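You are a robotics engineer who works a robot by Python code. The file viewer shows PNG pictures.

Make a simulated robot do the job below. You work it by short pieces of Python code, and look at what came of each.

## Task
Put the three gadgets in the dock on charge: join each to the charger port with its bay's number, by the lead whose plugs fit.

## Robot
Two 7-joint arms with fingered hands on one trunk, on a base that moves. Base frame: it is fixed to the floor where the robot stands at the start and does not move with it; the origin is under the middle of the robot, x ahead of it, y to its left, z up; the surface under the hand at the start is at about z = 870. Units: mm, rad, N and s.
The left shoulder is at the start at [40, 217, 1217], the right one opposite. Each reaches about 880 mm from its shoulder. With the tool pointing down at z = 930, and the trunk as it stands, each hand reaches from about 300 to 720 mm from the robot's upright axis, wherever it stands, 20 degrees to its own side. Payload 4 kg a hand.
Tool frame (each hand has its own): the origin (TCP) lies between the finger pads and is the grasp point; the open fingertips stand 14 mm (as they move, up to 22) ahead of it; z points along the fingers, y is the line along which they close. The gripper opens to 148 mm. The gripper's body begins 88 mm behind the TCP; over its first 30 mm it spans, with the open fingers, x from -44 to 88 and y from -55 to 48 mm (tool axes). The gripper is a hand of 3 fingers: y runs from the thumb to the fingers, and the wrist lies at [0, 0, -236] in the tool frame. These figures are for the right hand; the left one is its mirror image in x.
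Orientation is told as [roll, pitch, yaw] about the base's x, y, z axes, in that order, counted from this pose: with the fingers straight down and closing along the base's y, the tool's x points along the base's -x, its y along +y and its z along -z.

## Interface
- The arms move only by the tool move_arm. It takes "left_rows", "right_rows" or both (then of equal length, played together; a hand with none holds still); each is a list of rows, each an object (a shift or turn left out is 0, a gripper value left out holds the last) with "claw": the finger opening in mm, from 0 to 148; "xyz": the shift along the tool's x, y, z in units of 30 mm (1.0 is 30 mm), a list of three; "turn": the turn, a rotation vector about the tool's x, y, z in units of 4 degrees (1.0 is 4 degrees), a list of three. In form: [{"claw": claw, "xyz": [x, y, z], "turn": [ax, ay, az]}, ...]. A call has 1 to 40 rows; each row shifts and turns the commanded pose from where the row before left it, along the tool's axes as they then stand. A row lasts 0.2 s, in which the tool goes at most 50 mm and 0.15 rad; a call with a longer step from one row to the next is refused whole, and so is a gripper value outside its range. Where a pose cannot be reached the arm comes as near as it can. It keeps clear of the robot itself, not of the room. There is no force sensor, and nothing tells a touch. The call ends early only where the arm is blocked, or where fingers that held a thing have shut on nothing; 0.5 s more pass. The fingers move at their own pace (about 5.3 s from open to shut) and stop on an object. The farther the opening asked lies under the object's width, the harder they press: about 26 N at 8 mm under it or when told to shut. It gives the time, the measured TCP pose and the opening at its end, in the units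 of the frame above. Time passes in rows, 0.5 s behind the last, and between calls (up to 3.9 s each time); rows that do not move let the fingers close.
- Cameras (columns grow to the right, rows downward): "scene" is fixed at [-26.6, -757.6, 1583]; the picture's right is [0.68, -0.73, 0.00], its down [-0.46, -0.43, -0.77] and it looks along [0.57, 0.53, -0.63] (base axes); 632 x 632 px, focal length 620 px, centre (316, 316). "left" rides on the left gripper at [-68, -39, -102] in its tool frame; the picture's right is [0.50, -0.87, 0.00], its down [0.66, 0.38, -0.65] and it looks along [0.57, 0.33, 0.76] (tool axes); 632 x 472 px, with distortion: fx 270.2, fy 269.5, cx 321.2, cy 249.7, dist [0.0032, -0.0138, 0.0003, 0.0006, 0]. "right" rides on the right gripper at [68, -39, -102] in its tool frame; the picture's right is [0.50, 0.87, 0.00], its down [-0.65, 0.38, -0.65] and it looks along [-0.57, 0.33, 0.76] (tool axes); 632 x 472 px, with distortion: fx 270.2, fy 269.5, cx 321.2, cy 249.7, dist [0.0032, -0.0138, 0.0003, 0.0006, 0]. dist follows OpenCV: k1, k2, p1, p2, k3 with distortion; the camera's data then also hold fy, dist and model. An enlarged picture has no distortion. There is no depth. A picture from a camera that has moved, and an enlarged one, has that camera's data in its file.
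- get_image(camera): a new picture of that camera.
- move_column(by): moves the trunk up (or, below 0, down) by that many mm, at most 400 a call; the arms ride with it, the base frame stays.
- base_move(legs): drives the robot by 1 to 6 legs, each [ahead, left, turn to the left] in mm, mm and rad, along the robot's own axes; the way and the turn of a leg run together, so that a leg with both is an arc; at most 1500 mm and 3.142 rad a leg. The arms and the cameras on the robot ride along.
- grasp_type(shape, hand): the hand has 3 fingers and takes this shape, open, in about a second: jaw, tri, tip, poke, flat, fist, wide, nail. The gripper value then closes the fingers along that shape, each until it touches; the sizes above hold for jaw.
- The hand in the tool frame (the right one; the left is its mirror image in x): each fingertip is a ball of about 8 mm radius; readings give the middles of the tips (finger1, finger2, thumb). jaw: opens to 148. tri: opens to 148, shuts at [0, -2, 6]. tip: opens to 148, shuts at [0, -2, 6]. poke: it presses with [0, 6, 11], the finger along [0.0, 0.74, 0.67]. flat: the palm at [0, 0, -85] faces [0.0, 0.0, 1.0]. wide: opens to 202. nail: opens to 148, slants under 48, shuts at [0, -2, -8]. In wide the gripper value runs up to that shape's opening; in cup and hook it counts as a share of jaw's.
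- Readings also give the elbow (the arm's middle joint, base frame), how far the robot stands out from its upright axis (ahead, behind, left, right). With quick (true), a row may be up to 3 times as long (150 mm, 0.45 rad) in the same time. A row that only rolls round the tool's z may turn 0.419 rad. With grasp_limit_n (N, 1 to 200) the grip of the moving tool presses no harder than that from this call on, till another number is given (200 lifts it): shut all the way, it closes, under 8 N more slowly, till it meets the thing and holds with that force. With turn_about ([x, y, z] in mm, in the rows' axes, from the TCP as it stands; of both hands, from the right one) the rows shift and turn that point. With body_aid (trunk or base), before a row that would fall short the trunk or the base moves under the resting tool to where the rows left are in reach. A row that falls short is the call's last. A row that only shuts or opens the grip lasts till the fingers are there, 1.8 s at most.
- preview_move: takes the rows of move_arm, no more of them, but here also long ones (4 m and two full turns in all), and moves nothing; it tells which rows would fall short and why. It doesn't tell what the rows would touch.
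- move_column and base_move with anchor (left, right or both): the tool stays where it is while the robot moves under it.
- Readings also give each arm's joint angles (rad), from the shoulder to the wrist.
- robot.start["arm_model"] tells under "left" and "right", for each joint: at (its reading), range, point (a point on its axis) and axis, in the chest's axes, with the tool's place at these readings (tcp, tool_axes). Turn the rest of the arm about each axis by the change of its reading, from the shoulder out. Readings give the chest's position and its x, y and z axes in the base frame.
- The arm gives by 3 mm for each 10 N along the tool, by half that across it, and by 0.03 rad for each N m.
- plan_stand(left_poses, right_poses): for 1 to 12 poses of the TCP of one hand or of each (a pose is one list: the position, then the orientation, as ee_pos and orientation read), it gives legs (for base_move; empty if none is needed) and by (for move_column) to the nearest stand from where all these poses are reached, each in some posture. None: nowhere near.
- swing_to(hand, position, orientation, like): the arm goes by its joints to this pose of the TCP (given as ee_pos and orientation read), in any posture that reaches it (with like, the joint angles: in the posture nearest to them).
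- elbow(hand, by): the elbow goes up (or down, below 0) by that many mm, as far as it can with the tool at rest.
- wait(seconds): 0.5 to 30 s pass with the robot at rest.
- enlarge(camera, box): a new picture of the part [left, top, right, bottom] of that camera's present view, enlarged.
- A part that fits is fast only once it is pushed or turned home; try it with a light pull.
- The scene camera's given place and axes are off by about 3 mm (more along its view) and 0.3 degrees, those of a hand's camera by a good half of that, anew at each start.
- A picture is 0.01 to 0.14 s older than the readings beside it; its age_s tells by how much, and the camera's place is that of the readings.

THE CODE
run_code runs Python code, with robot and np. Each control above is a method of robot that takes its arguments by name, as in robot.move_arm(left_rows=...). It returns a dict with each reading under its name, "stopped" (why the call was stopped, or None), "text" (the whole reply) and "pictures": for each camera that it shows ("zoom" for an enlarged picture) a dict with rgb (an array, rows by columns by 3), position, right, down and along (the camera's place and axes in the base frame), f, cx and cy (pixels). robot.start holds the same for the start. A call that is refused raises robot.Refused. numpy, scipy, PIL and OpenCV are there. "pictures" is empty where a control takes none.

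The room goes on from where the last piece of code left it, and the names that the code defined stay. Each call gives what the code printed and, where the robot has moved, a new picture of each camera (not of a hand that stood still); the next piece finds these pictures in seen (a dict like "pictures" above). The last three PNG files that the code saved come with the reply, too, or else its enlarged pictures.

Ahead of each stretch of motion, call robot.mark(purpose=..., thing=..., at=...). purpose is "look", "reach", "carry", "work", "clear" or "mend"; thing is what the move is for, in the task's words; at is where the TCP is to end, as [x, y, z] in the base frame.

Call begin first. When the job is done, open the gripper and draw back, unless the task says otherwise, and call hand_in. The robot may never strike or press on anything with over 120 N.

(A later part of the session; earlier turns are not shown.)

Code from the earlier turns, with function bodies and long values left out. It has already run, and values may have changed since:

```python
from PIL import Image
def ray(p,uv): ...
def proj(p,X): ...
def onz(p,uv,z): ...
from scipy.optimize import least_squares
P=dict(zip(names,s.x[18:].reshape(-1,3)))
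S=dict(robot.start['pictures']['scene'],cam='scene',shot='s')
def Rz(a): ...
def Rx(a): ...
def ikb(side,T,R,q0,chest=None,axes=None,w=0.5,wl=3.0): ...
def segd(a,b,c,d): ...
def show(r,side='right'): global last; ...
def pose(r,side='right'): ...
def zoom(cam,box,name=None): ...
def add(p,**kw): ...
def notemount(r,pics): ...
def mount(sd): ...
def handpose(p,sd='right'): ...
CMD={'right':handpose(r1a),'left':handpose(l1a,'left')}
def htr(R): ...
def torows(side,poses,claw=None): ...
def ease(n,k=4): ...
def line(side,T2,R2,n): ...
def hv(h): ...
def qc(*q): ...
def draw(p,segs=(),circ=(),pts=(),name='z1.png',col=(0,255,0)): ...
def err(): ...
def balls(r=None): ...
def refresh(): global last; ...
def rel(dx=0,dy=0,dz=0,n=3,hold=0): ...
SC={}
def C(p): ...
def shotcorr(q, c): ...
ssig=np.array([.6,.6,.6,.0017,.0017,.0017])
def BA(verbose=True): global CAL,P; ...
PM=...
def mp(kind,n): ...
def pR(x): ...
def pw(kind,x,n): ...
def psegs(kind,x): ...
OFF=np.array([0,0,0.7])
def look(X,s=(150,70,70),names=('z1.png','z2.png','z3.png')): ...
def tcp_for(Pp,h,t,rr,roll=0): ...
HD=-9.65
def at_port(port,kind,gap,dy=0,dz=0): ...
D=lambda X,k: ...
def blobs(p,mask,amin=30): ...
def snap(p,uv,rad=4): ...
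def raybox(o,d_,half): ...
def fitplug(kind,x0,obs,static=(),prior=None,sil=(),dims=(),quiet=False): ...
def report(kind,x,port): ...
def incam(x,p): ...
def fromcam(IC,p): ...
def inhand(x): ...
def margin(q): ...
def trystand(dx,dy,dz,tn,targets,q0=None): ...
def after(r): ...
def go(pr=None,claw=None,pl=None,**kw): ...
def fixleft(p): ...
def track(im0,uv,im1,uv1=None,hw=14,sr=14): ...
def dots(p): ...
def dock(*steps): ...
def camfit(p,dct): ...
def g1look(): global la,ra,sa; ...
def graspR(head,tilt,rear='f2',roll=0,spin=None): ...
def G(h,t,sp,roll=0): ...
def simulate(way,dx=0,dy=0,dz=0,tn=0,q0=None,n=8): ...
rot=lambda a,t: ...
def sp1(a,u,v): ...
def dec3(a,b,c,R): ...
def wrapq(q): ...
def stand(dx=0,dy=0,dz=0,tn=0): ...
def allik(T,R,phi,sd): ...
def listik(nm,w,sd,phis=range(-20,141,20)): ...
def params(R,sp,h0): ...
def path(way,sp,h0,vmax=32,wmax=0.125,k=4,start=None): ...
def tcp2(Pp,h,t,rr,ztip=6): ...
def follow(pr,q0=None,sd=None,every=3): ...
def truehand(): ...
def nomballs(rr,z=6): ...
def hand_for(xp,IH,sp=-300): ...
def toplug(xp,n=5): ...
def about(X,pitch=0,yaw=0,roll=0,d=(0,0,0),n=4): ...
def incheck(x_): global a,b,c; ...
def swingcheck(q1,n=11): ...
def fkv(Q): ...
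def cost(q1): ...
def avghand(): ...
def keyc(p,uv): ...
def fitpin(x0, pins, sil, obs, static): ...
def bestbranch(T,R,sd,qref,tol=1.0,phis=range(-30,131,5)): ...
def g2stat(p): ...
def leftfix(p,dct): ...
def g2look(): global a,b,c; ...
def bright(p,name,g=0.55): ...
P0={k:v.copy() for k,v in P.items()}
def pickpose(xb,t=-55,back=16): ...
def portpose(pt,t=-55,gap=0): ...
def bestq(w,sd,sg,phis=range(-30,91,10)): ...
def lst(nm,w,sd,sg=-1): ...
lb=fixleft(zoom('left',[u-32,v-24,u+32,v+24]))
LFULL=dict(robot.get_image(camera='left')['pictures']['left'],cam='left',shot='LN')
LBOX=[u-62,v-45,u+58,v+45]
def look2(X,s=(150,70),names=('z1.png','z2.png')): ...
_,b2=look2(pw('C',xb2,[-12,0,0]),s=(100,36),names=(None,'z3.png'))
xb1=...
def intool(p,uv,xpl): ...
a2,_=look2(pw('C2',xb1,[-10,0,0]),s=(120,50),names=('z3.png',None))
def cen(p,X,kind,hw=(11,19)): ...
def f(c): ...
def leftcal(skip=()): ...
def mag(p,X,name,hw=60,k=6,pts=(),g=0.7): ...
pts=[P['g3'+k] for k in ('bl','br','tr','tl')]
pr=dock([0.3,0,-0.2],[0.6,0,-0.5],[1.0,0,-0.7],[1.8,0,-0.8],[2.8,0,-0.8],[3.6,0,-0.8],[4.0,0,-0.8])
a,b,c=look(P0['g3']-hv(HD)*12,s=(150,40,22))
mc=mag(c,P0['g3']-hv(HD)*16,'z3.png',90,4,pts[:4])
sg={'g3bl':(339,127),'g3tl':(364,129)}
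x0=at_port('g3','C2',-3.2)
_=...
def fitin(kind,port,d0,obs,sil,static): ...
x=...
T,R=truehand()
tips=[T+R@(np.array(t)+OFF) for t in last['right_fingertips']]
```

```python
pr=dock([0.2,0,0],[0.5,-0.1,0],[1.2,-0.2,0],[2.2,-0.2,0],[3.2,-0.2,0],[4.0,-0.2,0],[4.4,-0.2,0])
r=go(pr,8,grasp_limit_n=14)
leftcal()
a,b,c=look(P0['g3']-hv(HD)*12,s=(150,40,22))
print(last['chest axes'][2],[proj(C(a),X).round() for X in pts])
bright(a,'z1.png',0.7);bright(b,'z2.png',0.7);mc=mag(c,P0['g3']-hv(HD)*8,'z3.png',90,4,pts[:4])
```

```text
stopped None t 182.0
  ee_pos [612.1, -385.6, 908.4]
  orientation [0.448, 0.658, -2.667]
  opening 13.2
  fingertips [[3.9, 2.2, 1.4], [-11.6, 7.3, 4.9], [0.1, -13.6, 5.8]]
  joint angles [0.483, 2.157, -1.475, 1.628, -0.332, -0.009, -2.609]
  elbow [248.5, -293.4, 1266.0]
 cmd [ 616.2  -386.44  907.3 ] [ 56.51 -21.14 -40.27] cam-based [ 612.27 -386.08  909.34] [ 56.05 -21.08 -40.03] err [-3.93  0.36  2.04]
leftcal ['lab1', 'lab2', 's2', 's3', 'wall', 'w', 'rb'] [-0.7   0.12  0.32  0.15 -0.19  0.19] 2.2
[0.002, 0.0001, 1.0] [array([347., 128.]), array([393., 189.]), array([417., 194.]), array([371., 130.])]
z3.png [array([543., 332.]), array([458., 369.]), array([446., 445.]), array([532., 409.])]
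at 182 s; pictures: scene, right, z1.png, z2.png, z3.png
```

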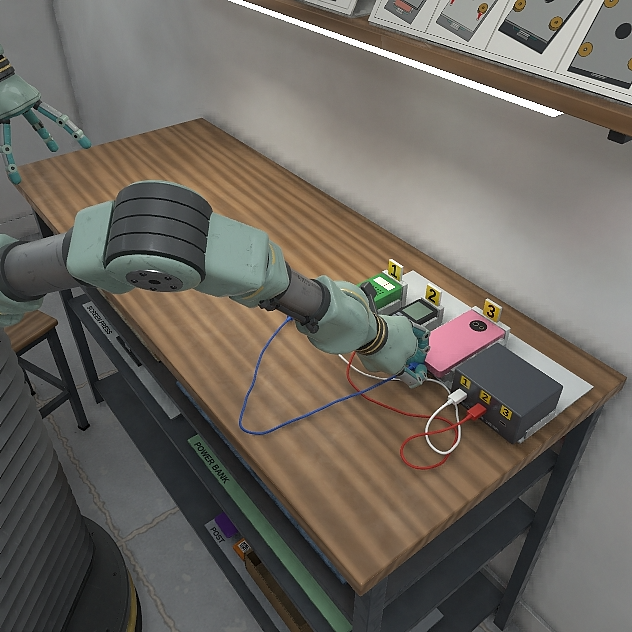

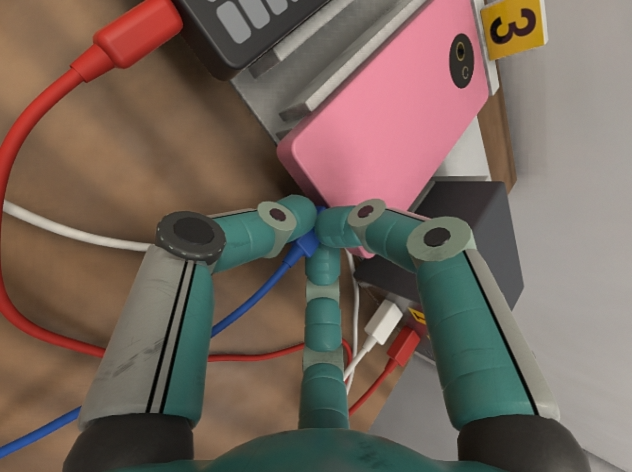

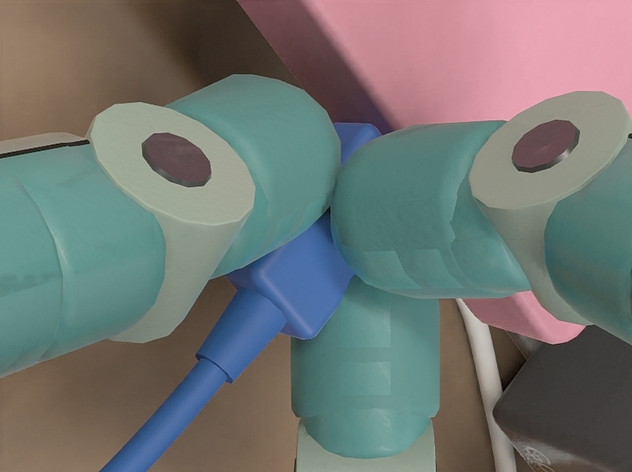

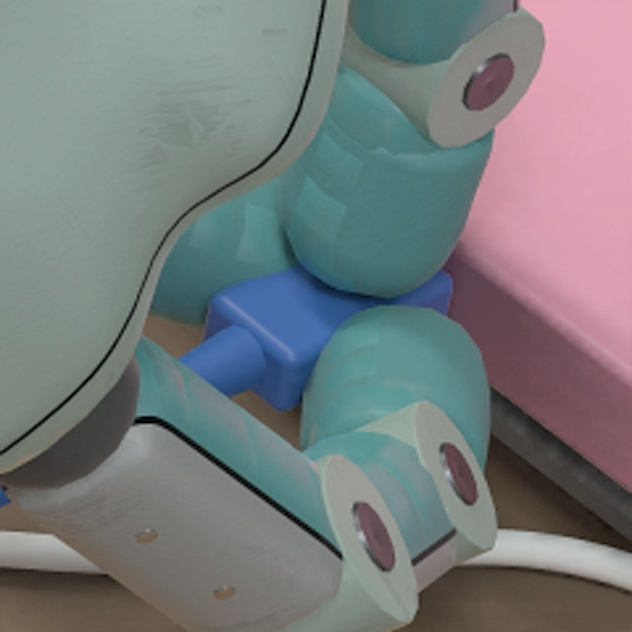

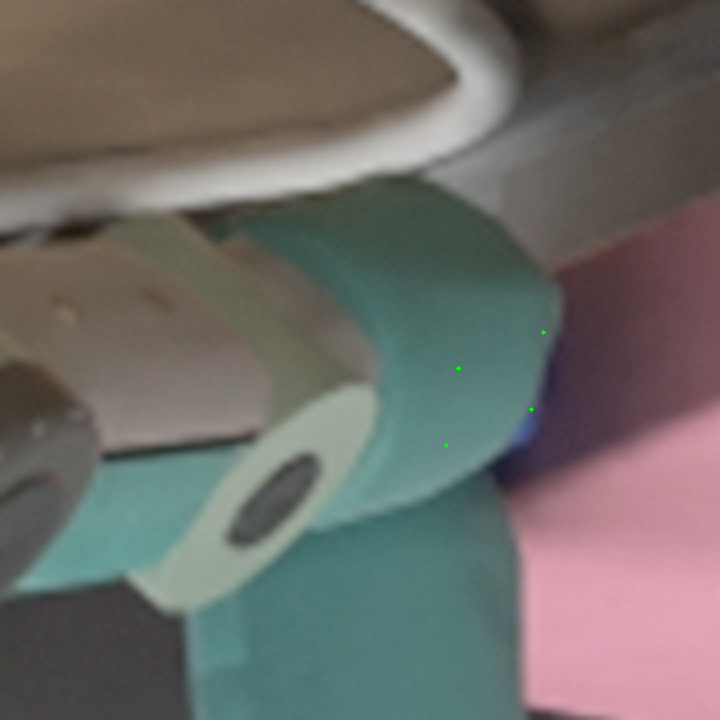

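```python
pr=dock([-1.2,0,0],[-3.0,0,0],[-4.8,0,0],[-6.2,0,0],[-7.0,0,0],[-7.3,0,0])
robot.mark(purpose='work',thing='light pull on the blue plug in the pink phone',at=pr[-1][0].round(1).tolist())
r=go(pr,8,grasp_limit_n=8)
leftcal()
a,b,c=look(P0['g3']-hv(HD)*12,s=(150,40,22))
print(last['chest axes'][2])
bright(a,'z1.png',0.7);bright(b,'z2.png',0.7)
lz=fixleft(zoom('left',[LBOX[0]+40,LBOX[1]-25,LBOX[2]+20,LBOX[1]+50],'z3.png'))
```

```text
stopped None t 183.5
  ee_pos [608.8, -384.6, 908.9]
  orientation [0.452, 0.662, -2.662]
  opening 13.1
  fingertips [[5.6, 3.3, 1.4], [-12.6, 6.3, 6.0], [0.1, -13.6, 5.8]]
  joint angles [0.501, 2.168, -1.492, 1.655, -0.335, -0.033, -2.606]
  elbow [243.3, -298.0, 1265.7]
 cmd [ 609.   -385.21  907.3 ] [ 56.51 -21.14 -40.27] cam-based [ 609.68 -385.27  908.42] [ 56.33 -21.12 -40.49] err [ 0.67 -0.06  1.12]
leftcal ['lab1', 'lab2', 's2', 's3', 'wall', 'w', 'rb'] [0.84 0.04 0.2  0.24 0.5  0.28] 8.0
[0.004, -0.0003, 1.0]
at 183 s; pictures: scene, right, z1.png, z2.png, z3.png
```

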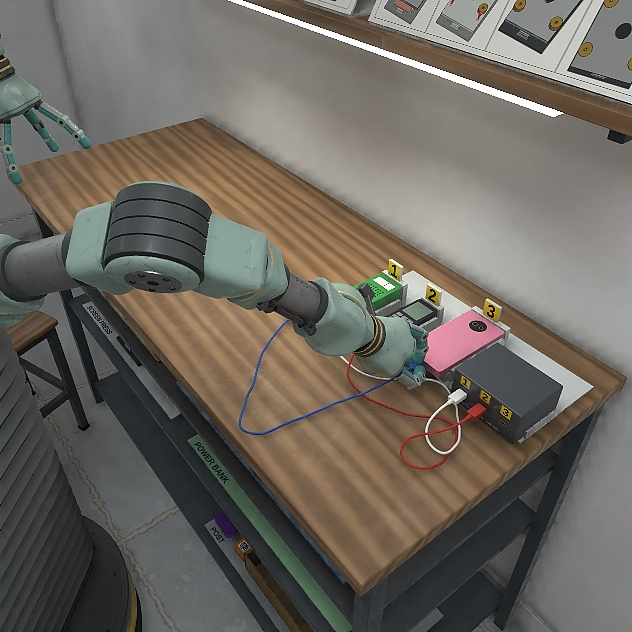

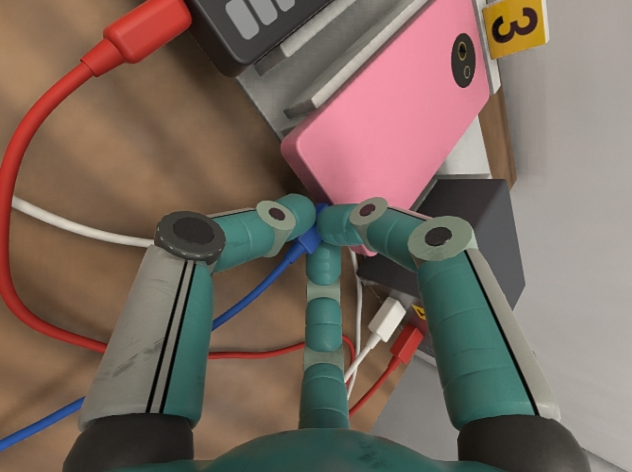

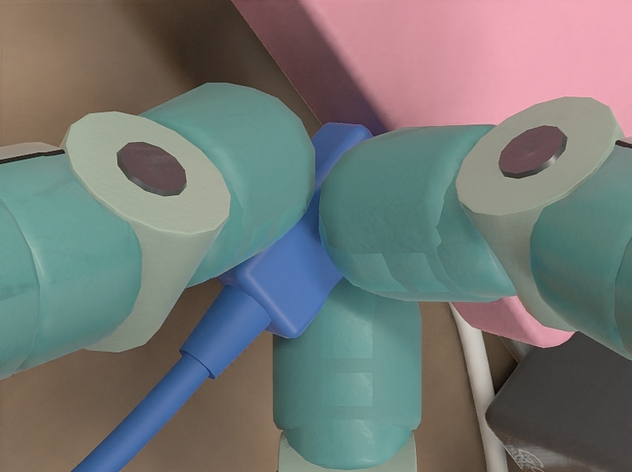

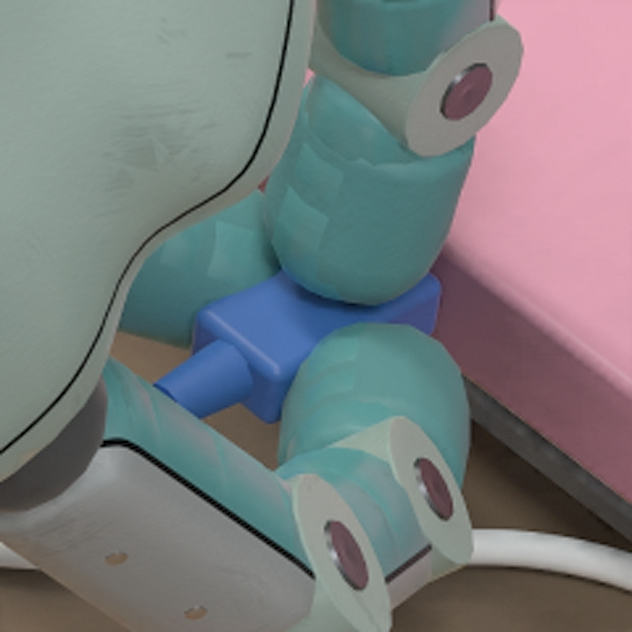

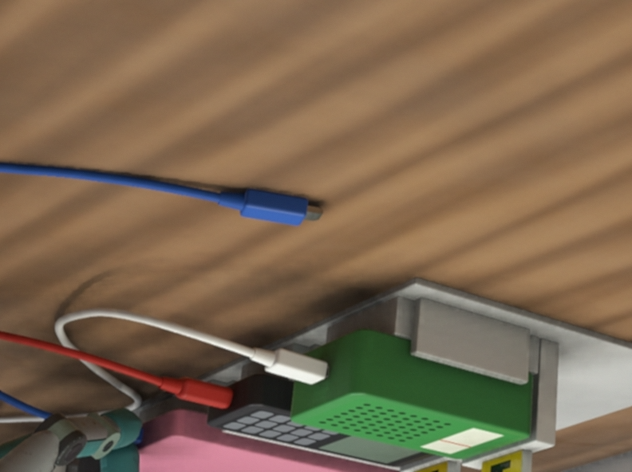

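```python
A_=onz(C(lz),(220,200),875.1);B_=onz(C(lz),(323,213),875.1);print(A_,B_)
hh=np.degrees(np.arctan2(*(B_-A_)[1::-1]));x0=np.r_[B_-hv(hh)*6.4,hh,0,0]
u,v=proj(C(LFULL),pw('C2',x0,[-12,0,0]));c=fixleft(zoom('left',[u-20,v-15,u+20,v+15]))
mc=mag(c,pw('C2',x0,[-12,0,0]),'z1.png',130,3,[pw('C2',x0,k) for k in ('f1','f2','rel')]);print(x0)
u,v=proj(C(S),x0[:3]);print(u,v);zoom('scene',[u-40,v-40,u+40,v+40],'z2.png');
```

```text
[ 570.34 -134.84  875.1 ] [ 608.37 -124.22  875.1 ]
z1.png [array([691., 460.]), array([706., 415.]), array([ 43., 346.])]
[ 602.21 -125.94  875.1    15.6     0.      0.  ]
296.4116070811142 311.0635009353177
at 183 s; pictures: z1.png, z2.png
```

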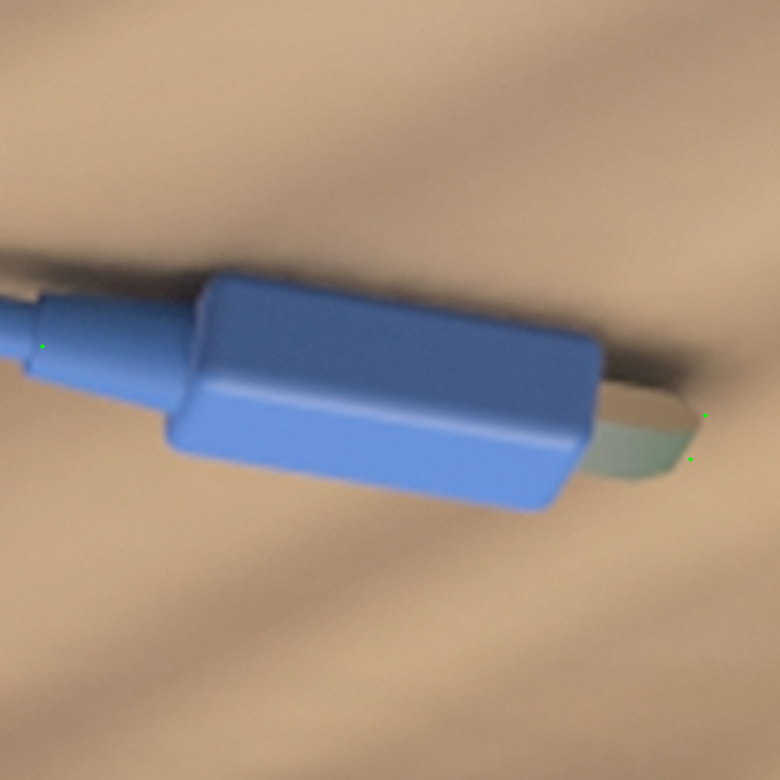

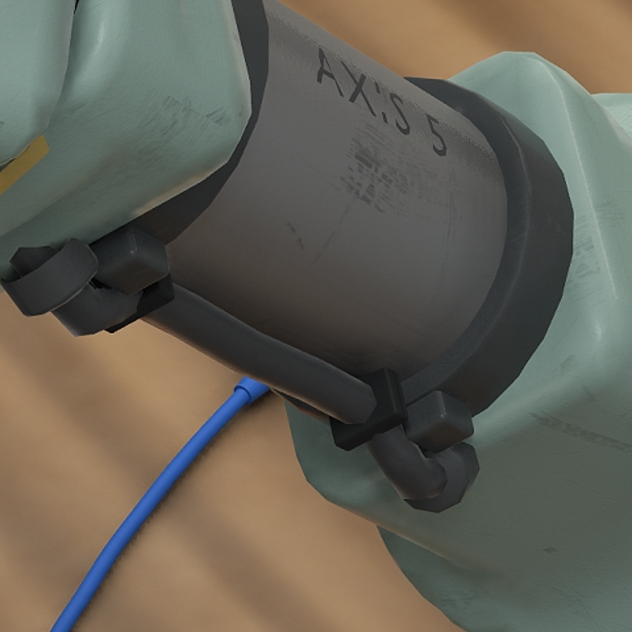

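```python
bs=zoom('scene',[u-40,v-40,u+40,v+40])
xb1=fitplug('C2',x0,[(c,{'f1':mc((672,470)),'f2':mc((697,428)),'b2':mc((594,421)),'rel':mc((35,335))}),(bs,{'rel':(246,388)})],
  sil=[(c,[mc(w) for w in [(300,286),(500,322),(250,464),(450,497),(603,365),(168,437),(563,490),(205,290)]])],prior=np.array([3,3,0.15,6,0.5,1.]))
sd=stand();w=pickpose(xb1,back=19);print(w);lst('b1',w,sd,-1);lst('b1+',w,sd,1)
T,R=CMD['right'];pp=params(R,-300,-10)
wh=w+[0,0,26,0,0,0]
pr=[(T,R)]+path([np.r_[T+Rz(HD)@[-8,0,20],pp],[570,-300,958,-3,-50,-300],[572,-175,950,8,-54,-300],wh],-300,-10,vmax=28)
print(len(pr),robot.preview_move(right_rows=torows('right',pr+[(w[:3],G(*w[3:6]))]))['text'])
```

```text
plug [ 601.96 -127.47  875.21   10.14    0.25    1.02] sd [0.11 0.33 0.13 0.69 0.31 0.69] cost 13.4 {}
 res [-0.5  0.  -0.3  0.3 -0.4 -0.5  0.1  0.5 -1.6  3.4 -0.4 -1.2 -1.1 -0.1  1.3  0.8 -0.1  1.8] shot []
[ 582.54 -131.01  889.19   10.14  -55.   -300.  ]
b1
   -30 [-0.91  2.53 -1.01  2.29 -0.29 -1.64 -1.26] [ 450.  -42. 1269.] 0.04
   -20 [-0.77  2.45 -0.99  2.29 -0.35 -1.48 -1.44] [ 431.  -80. 1288.] 0.11
   -10 [-0.62  2.38 -0.99  2.29 -0.39 -1.33 -1.63] [ 409. -119. 1300.] 0.19
   0 [-0.45  2.3  -1.    2.29 -0.4  -1.19 -1.82] [ 384. -159. 1304.] 0.23
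   10 [-0.27  2.23 -1.03  2.29 -0.38 -1.06 -2.03] [ 358. -197. 1300.] 0.23
   20 [-0.07  2.16 -1.08  2.29 -0.33 -0.94 -2.25] [ 331. -233. 1288.] 0.23
   30 [ 0.17  2.1  -1.17  2.29 -0.23 -0.84 -2.49] [ 303. -266. 1269.] 0.23
   40 [ 0.43  2.06 -1.3   2.29 -0.09 -0.76 -2.77] [ 277. -294. 1243.] 0.23
   60 [ 1.04  2.03 -1.62  2.29  0.3  -0.73  2.93] [ 229. -334. 1175.] 0.07
b1+
   -30 [-0.91  2.53 -1.01  2.29  1.87  1.64  0.9 ] [ 450.  -42. 1269.] 0.04
   -20 [-0.77  2.45 -0.99  2.29  1.93  1.48  0.84] [ 431.  -80. 1288.] 0.11
   -10 [-0.62  2.38 -0.99  2.29  2.    1.33  0.76] [ 409. -119. 1300.] 0.19
   0 [-0.45  2.3  -1.    2.29  2.09  1.19  0.67] [ 384. -159. 1304.] 0.23
   10 [-0.27  2.23 -1.03  2.29  2.19  1.06  0.55] [ 358. -197. 1300.] 0.23
   20 [-0.07  2.16 -1.08  2.29  2.32  0.94  0.4 ] [ 331. -233. 1288.] 0.23
   30 [ 0.17  2.1  -1.17  2.29  2.47  0.84  0.21] [ 303. -266. 1269.] 0.23
   40 [ 0.43  2.06 -1.3   2.29  2.66  0.76 -0.02] [ 277. -294. 1243.] 0.2
15 every row is in reach
right fingertips at the last pose, as now bent (base frame): [[587.0, -130.0, 893.0], [585.0, -143.0, 880.0], [581.0, -120.0, 881.0]]
at 183 s; pictures: scene, 659_zoom.png
```

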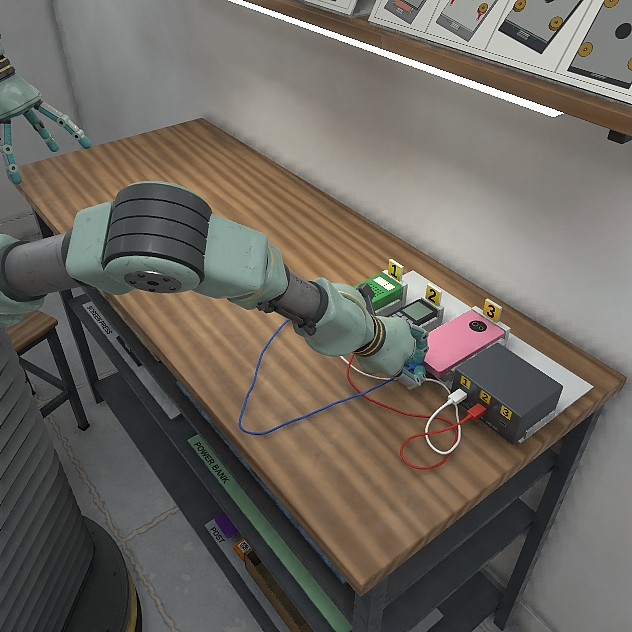

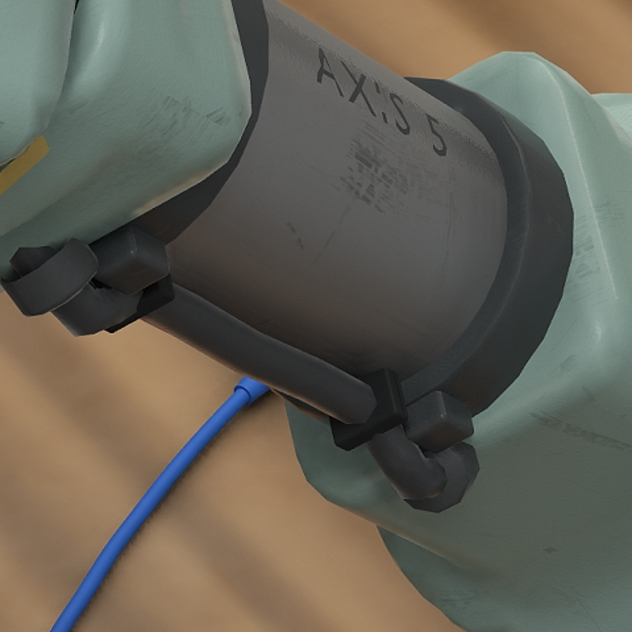

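```python
robot.mark(purpose='reach',thing='free plug of the blue lead',at=w[:3].round(1).tolist())
r=go(pr,[22]*3+[24]*(len(pr)-3),grasp_limit_n=5)
leftcal()
a,b,c=look(pw('C2',xb1,[-12,0,8]),s=(220,70,40))
T,R=avghand();tips=[T+R@(np.array(t)+OFF) for t in last['right_fingertips']]
print([pR(xb1).T@(t-xb1[:3]) for t in tips])
for p_,n in ((a,'z1.png'),(b,'z2.png'),(c,'z3.png')): draw(p_,psegs('C2',xb1),[(t,8) for t in tips],name=n)
```

```text
stopped None t 187.6
  ee_pos [582.2, -131.6, 916.2]
  orientation [0.62, 0.79, -2.177]
  opening 24.0
  fingertips [[16.5, 10.6, 5.6], [-17.3, 10.0, 6.0], [0.6, -19.8, 5.6]]
  joint angles [0.321, 2.166, -1.222, 2.323, -0.162, -0.74, -2.627]
  elbow [273.5, -274.2, 1283.9]
 cmd [ 582.54 -131.01  915.19] [ 81.81 -24.18 -51.04] cam-based [ 583.57 -130.74  915.22] [ 81.8  -24.19 -51.08] err [1.03 0.26 0.03]
leftcal ['s2', 's3', 'wall', 'rb'] [-0.05  0.45  0.19 -0.06  0.26 -0.25] 1.6
[array([-3.28, -0.29, 52.95]), array([-19.79, -17.08,  28.69]), array([-19.76,  17.69,  28.82])]
at 188 s; pictures: scene, right, z1.png, z2.png, z3.png
```

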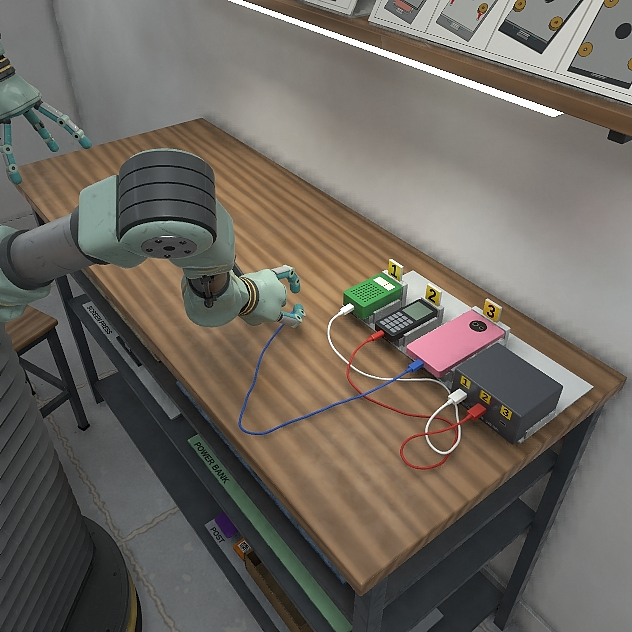

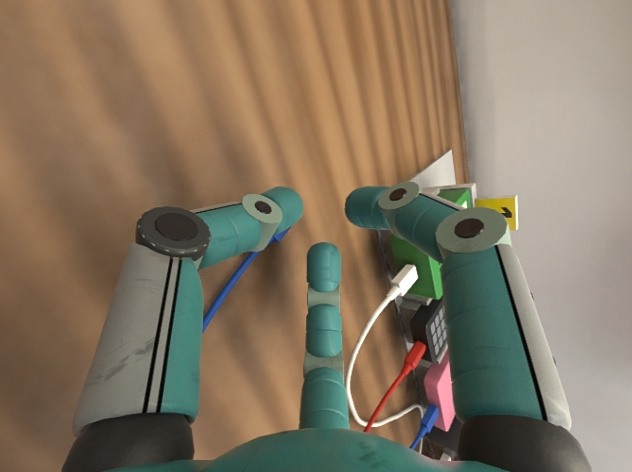

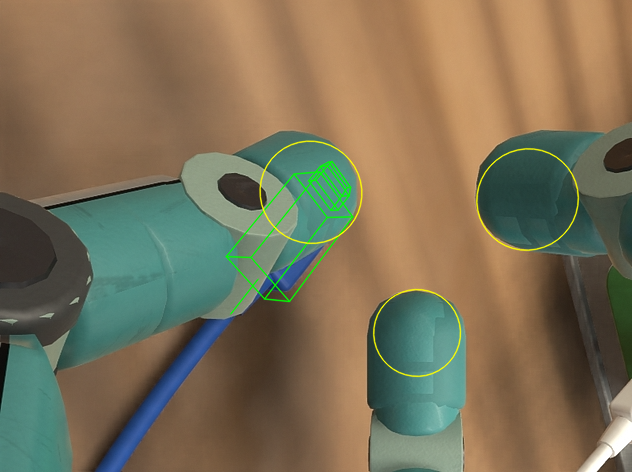

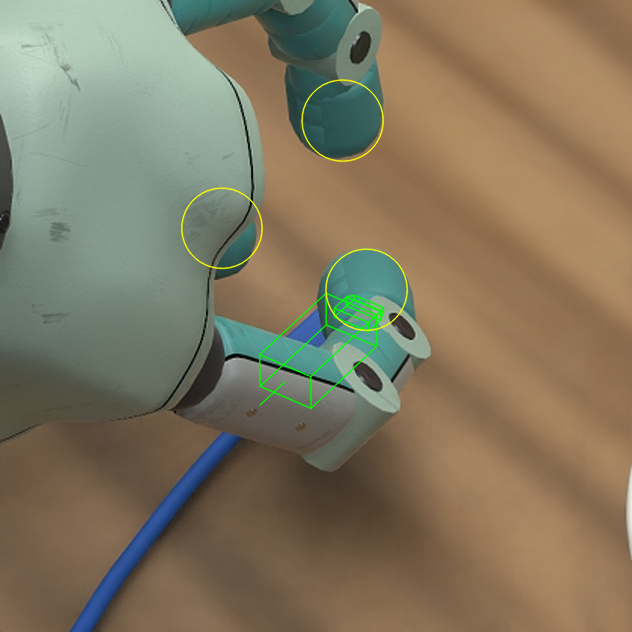

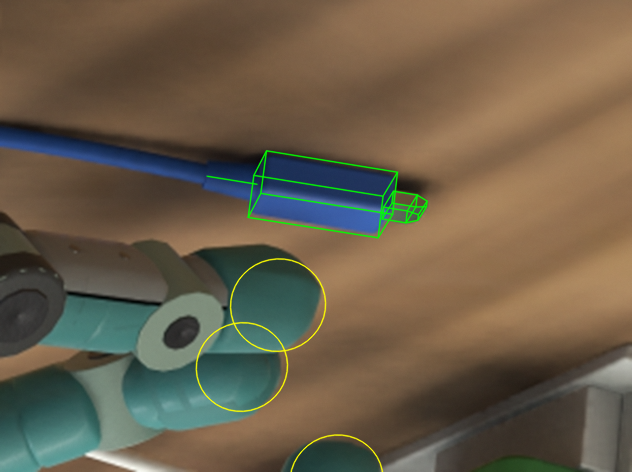

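```python
_,bg3,cg3=look(P['g3']-hv(HD)*12,s=(100,50,22),names=(None,None,None))
T,R=CMD['right'];hh=xb1[3]
Tg=T+hv(hh)*0.9+hv(hh+90)*(-0.5);Tg[2]=886.3
robot.mark(purpose='reach',thing='free plug of the blue lead',at=Tg.round(1).tolist())
pr=line('right',Tg+[0,0,3.4],R,6)
pr+= [(Tg+[0,0,2.4],R),(Tg+[0,0,1.2],R),(Tg+[0,0,0.3],R),(Tg,R),(Tg,R),(Tg,R),(Tg,R)]
r=go(pr,[24,24,24,22,22,22]+[18,18]+[10]*5,grasp_limit_n=5)
leftcal()
a,b,c=look(pw('C2',xb1,[-10,0,0]),s=(150,40,26))
T,R=avghand()
tips=[T+R@(np.array(t)+OFF) for t in last['right_fingertips']]
print([pR(xb1).T@(t-xb1[:3]) for t in tips],last['chest axes'][2])
for n in ['b1','b2','f1','f2','rel']: print(n,[proj(C(p_),pw('C2',xb1,n)).round() for p_ in (a,b,c)])
```

```text
stopped None t 190.8
  ee_pos [582.6, -130.1, 887.0]
  orientation [0.62, 0.79, -2.177]
  opening 13.3
  fingertips [[7.6, 3.9, 2.5], [-11.0, 9.2, 5.7], [0.1, -13.4, 5.1]]
  joint angles [0.316, 2.089, -1.258, 2.3, -0.185, -0.801, -2.615]
  elbow [287.1, -281.2, 1259.2]
 cmd [ 583.51 -131.34  886.3 ] [ 81.81 -24.18 -51.04] cam-based [ 582.52 -130.42  887.52] [ 81.86 -24.27 -51.06] err [-0.99  0.92  1.22]
leftcal ['lab1', 'lab2', 'lab3', 's2', 's3', 'wall', 'w'] [-0.39 -0.03 -0.56 -0.22 -0.47  0.02] 5.3
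[array([-12.15,   1.39,  17.14]), array([-17.19, -12.71,   4.48]), array([-18.64,  12.39,   3.02])] [0.0036, 0.0003, 1.0]
b1 [array([377., 205.]), array([392., 280.]), array([370., 260.])]
b2 [array([345., 155.]), array([332., 255.]), array([380., 244.])]
f1 [array([395., 168.]), array([418., 254.]), array([406., 261.])]
f2 [array([369., 125.]), array([367., 232.]), array([415., 248.])]
rel [array([214., 379.]), array([202., 425.]), array([195., 217.])]
at 191 s; pictures: scene, right, z1.png, z2.png, z3.png
```

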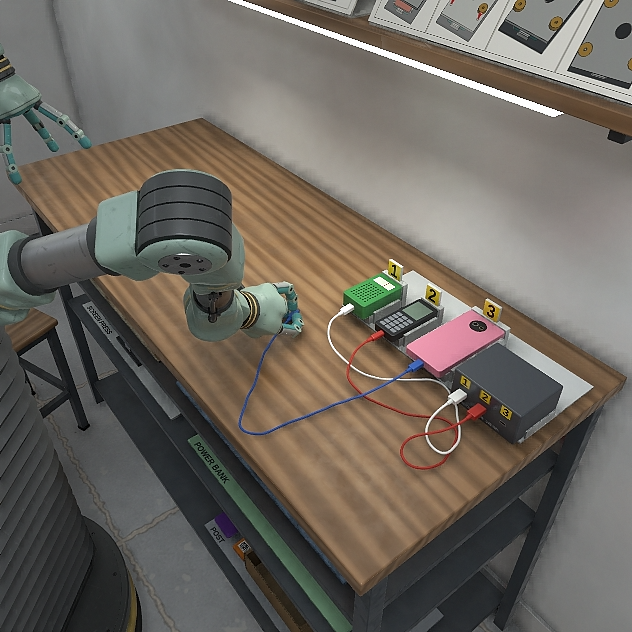

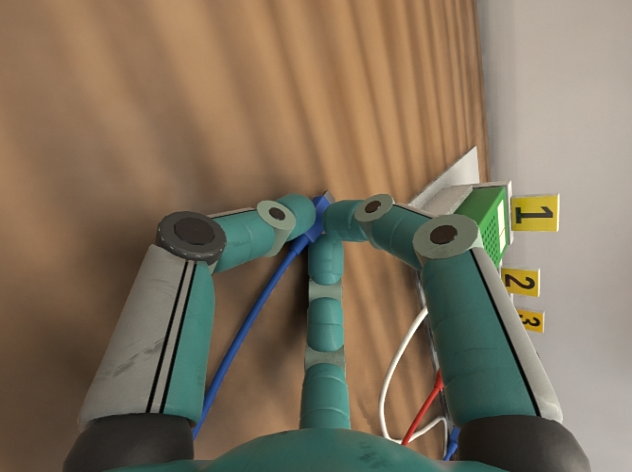

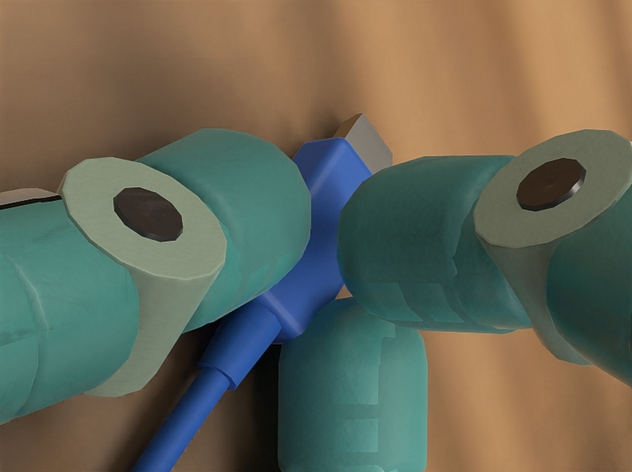

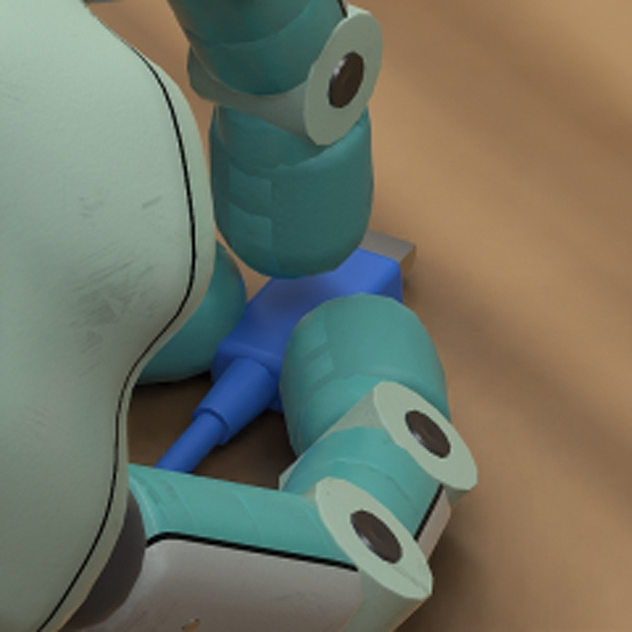

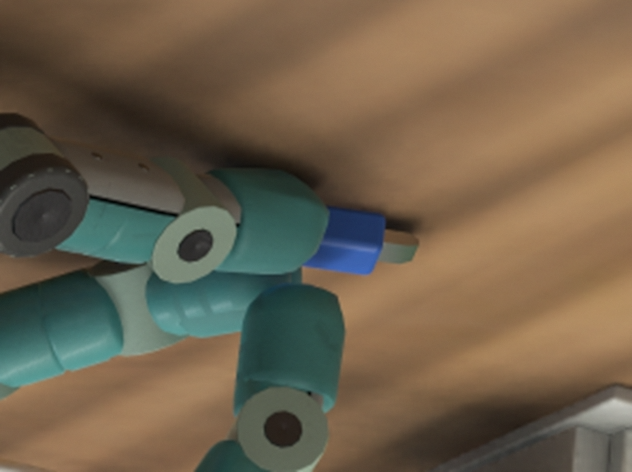

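```python
x=fitplug('C2',xb1,[(a,{'f2':(362,112),'rel':(219,377)}),(b,{'f1':(416,246),'rel':(210,425)}),(c,{'f2':(419,243),'f1':(410,261)})],
 sil=[(a,[(353,148),(366,167),(320,140),(335,297),(280,343),(300,153)]),(b,[(380,254),(403,285),(260,292),(235,329),(212,368)]),(c,[(355,211),(385,230),(340,272)])],prior=np.array([2,2,1,4,4,6.]))
print(truehand()[0]-CMD['right'][0],params(truehand()[1],-300,10))
T,R=truehand()
tips=[T+R@(np.array(t)+OFF) for t in last['right_fingertips']]
print([pR(x).T@(t-x[:3]) for t in tips])
EW=truehand()[0]-CMD['right'][0];IH=inhand(x);IC=incam(x,a);print(IH[0],IH[1].T@IH[0])
for p_,n in ((a,'z1.png'),(c,'z3.png')): draw(p_,psegs('C2',x),[(t,8) for t in tips],name=n)
Image.fromarray(bg3['rgb']).save('z2.png')
```

```text
plug [ 602.52 -126.76  875.3    13.23   -1.29   -1.06] sd [0.07 0.11 0.08 0.34 0.39 1.11] cost 45.5 {}
 res [ 1.3  1.  -1.5  0.2 -0.4 -0.7  1.2  1.7 -0.6  2.6  0.9  0.6 -0.4  0.1  1.6 -0.6  1.2 -1.5  0.7  0.9  1.9 -5.4  4.3 -2.4  1.9  0.4] shot [ 0.8 -1.2 -0.2  0.  -0.1 -0.4]
[-0.52  0.17  1.11] [  10.14  -55.05 -300.      0.08]
[array([-12.11,  -0.14,  17.55]), array([-18.22, -13.48,   4.55]), array([-18.35,  11.7 ,   4.02])]
[ 1.79 -0.01 23.33] [ 19.74   0.06 -12.56]
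at 191 s; pictures: z1.png, z3.png, z2.png
```

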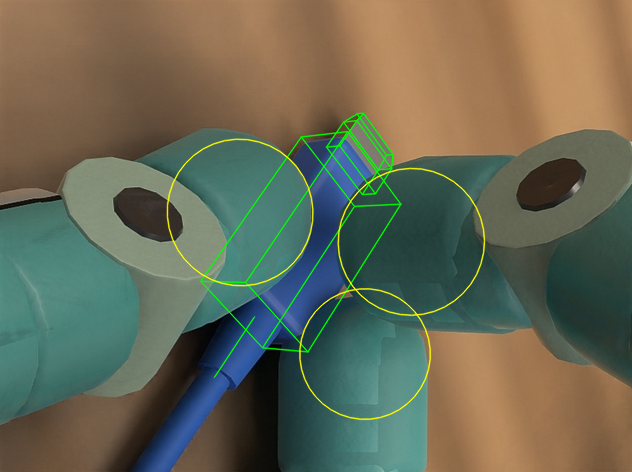

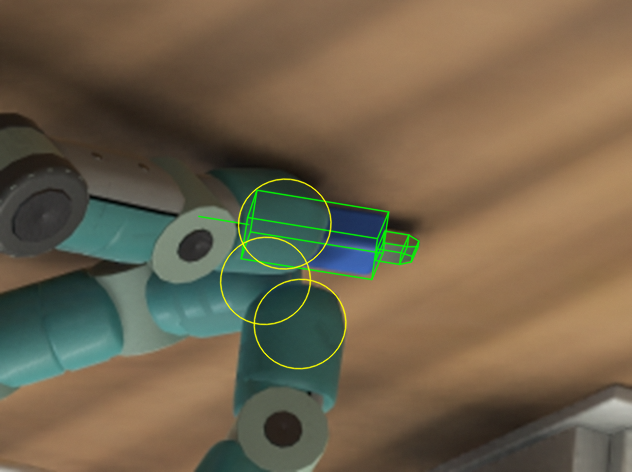

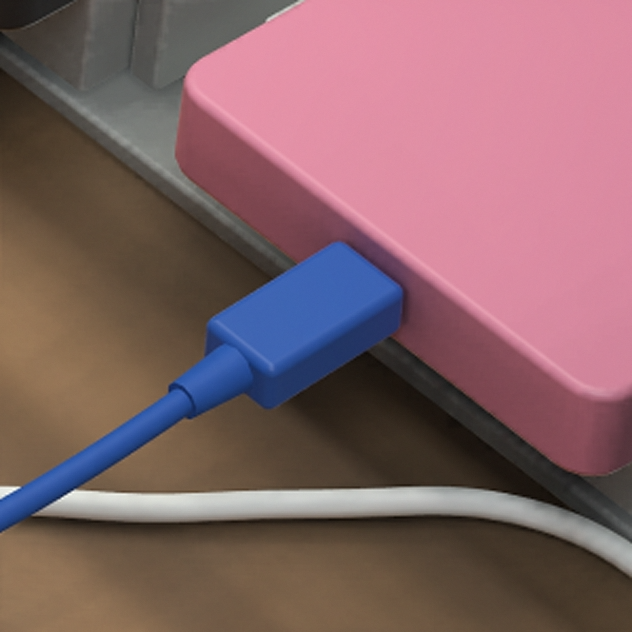

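```python
EW=np.array([-0.5,0.0,0.3]);wf=hand_for(at_port('c3','C2',13,0,0.8),IH);print(wf)
T,R=CMD['right'];pp=params(R,-300,10)
pr=path([np.r_[T+[-1,-1,18],pp],[572,-200,946,4,-55,-300],[562,-400,950,-8,-55,-300],[549,-528,938,-12,-55,-300],wf],-300,10,vmax=18,wmax=0.11);print(len(pr))
assert abs(wf[3]+11)<4 and abs(wf[4]+55)<4 and abs(wf[6])<6
robot.mark(purpose='carry',thing='free plug of the blue lead to charger port 3',at=wf[:3].round(1).tolist())
r=go(pr,10,grasp_limit_n=5)
leftcal()
a,b,c=look(P['c3']-hv(HD)*16,s=(170,40,22))
xp=fromcam(IC,a);report('C2',xp,'c3')
for n in ['c3bl','c3br','c3tr','c3tl','lab3bl','lab3br','lab3tr','lab3tl']: print(n,proj(C(a),P[n]),proj(C(b),P[n]),proj(C(c),P[n]))
for n in ['b1','b2','f1','f2','rel']: print(n,[proj(C(p_),pw('C2',xp,n)).round() for p_ in (a,b,c)])
pts=[P['c3'+k] for k in ('bl','br','tr','tl')]
bright(a,'z1.png',0.6);bright(b,'z2.png',0.6);mc=mag(c,P['c3']-hv(HD)*14,'z3.png',90,4,pts,g=0.55)
```

```text
[ 557.1  -543.62  915.47  -12.74  -53.66 -300.      0.99]
29
stopped None t 197.6
  ee_pos [556.9, -543.3, 916.1]
  orientation [0.578, 0.785, -2.606]
  opening 14.4
  fingertips [[9.1, 5.3, 4.4], [-12.1, 7.1, 4.6], [0.6, -15.0, 5.8]]
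  joint angles [1.431, 2.227, -1.803, 1.168, -0.929, 0.494, -2.866]
  elbow [140.8, -353.3, 1126.2]
 cmd [ 557.1  -543.62  915.47] [ 58.23 -24.69 -49.3 ] cam-based [ 557.28 -545.11  915.89] [ 58.06 -24.68 -49.35] err [ 0.18 -1.49  0.42]
leftcal ['lab1', 'lab2', 'lab3', 's2', 's3', 'wall', 'w', 'rb'] [ 0.68 -0.3   0.51  0.33  0.35 -0.06] 1.8
tip-port (ahead,left,up) [-12.08  -1.49   0.91] yaw -0.2 pitch(down+) 0.01 roll -0.11
c3bl [337.09 132.76] [375.76 222.61] [392.26 235.91]
c3br [373.12 186.48] [467.21 292.62] [375.39 243.12]
c3tr [396.32 183.24] [477.17 258.37] [372.   260.77]
c3tl [360.42 128.12] [385.34 188.37] [388.88 253.68]
lab3bl [416.94  94.55] [384.17  74.58] [385.82 299.06]
lab3br [474.22 193.07] [538.17 192.58] [357.84 309.53]
lab3tr [574.02 179.57] [572.17  68.58] [346.21 371.69]
lab3tl [518.49  70.98] [416.17 -47.41] [374.32 361.2 ]
b1 [array([339., 275.]), array([347., 358.]), array([303., 248.])]
b2 [array([307., 233.]), array([274., 302.]), array([316., 242.])]
f1 [array([354., 241.]), array([387., 326.]), array([328., 249.])]
f2 [array([328., 204.]), array([325., 278.]), array([340., 245.])]
rel [array([197., 437.]), array([ 66., 511.]), array([185., 218.])]
z3.png [array([609., 348.]), array([542., 376.]), array([528., 447.]), array([596., 419.])]
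at 198 s; pictures: scene, right, z1.png, z2.png, z3.png
```

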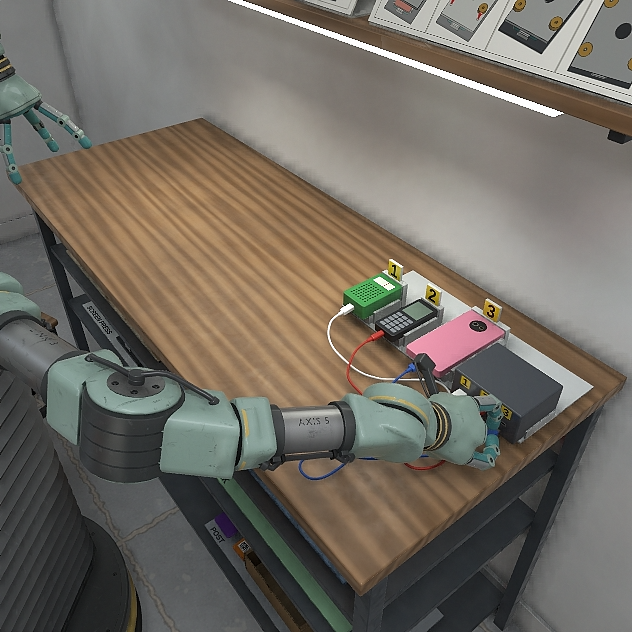

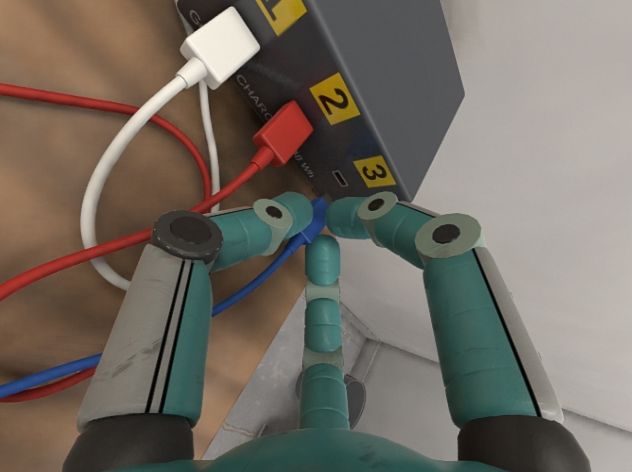

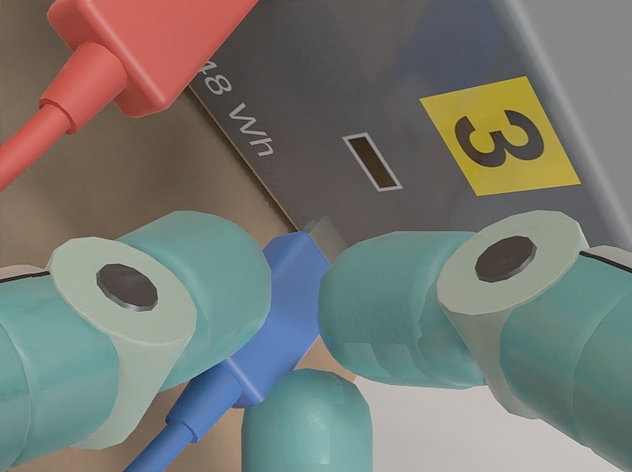

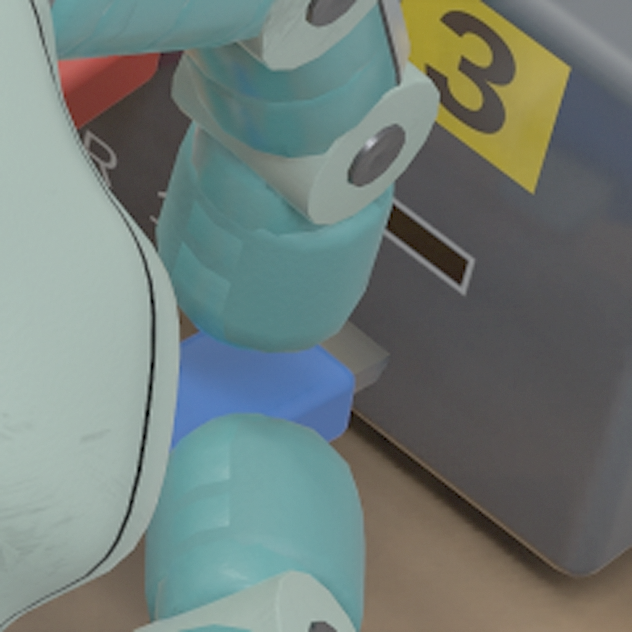

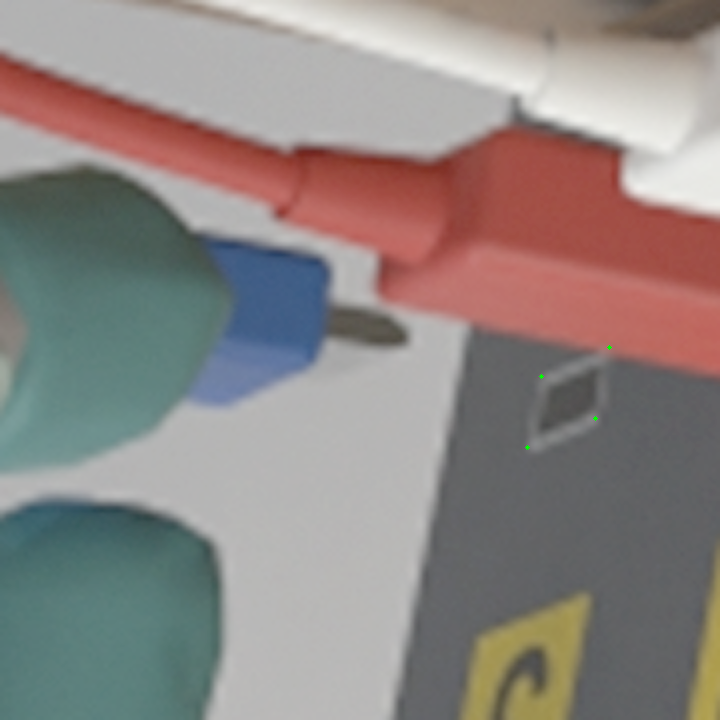

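```python
sg={'c3bl':(341,137),'c3br':(378,192),'c3tr':(403,188),'c3tl':(365,132),'lab3bl':(419,99),'lab3br':(477,196),'lab3tr':(582,183),'lab3tl':(526,76)}
camfit(a,sg);xp=fromcam(IC,a);report('C2',xp,'c3')
x=fitplug('C2',xp,[(a,{'f2':(326,214),'rel':(183,430)}),(b,{'f1':(388,355)}),(c,{'f2':mc((409,343)),'b2':mc((327,336))})],static=[(a,sg)],
  sil=[(a,[(316,245),(324,256),(286,234),(240,408),(280,379),(305,352)]),(b,[(190,342),(335,358),(352,405),(340,437)]),(c,[mc((240,240)),mc((300,250)),mc((331,285)),mc((265,388)),mc((205,404))])],prior=np.array([2,2,2,4,4,6.]))
report('C2',x,'c3')
T,R=truehand();tips=[T+R@(np.array(t)+OFF) for t in last['right_fingertips']]
print([pR(x).T@(t-x[:3]) for t in tips],pR(x).T@(x[:3]-T))
for p_,n in ((a,'z1.png'),(b,'z2.png'),(c,'z3.png')): draw(dict(p_,rgb=(255*(p_['rgb']/255.)**0.6).astype(np.uint8)),psegs('C2',x),name=n)
print(truehand()[0]-CMD['right'][0],last['chest axes'][2])
```

```text
camfit 8 25.0 [ 0.76  0.28 -1.14]
tip-port (ahead,left,up) [-11.36  -1.12  -0.19] yaw -0.3 pitch(down+) -0.05 roll -0.0
plug [ 576.68 -549.22  901.04  -15.99   -1.12   -1.06] sd [0.06 0.07 0.07 0.4  0.56 0.89] cost 77.2 {}
 res [ 1.8  1.4 -3.1 -0.7  1.8 -1.1 -1.5  2.1 -2.6  0.8  0.2  1.7  0.7  2.2 -6.   5.  -1.  -1.6 -0.2  0.8 -1.4  0.   0.4  0.1  1.3] shot [ 1.5  0.1 -2.1  0.5 -0.1 -0.2]
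tip-port (ahead,left,up) [-12.05  -2.92  -1.25] yaw -6.34 pitch(down+) -1.12 roll -1.06
[array([-8.25, -1.03, 19.22]), array([-18.06, -13.19,   4.78]), array([-18.48,  12.32,   4.96])] [ 18.69   1.34 -13.95]
[ 1.05 -1.42 -0.83] [0.0036, -0.001, 1.0]
at 198 s; pictures: z1.png, z2.png, z3.png
```

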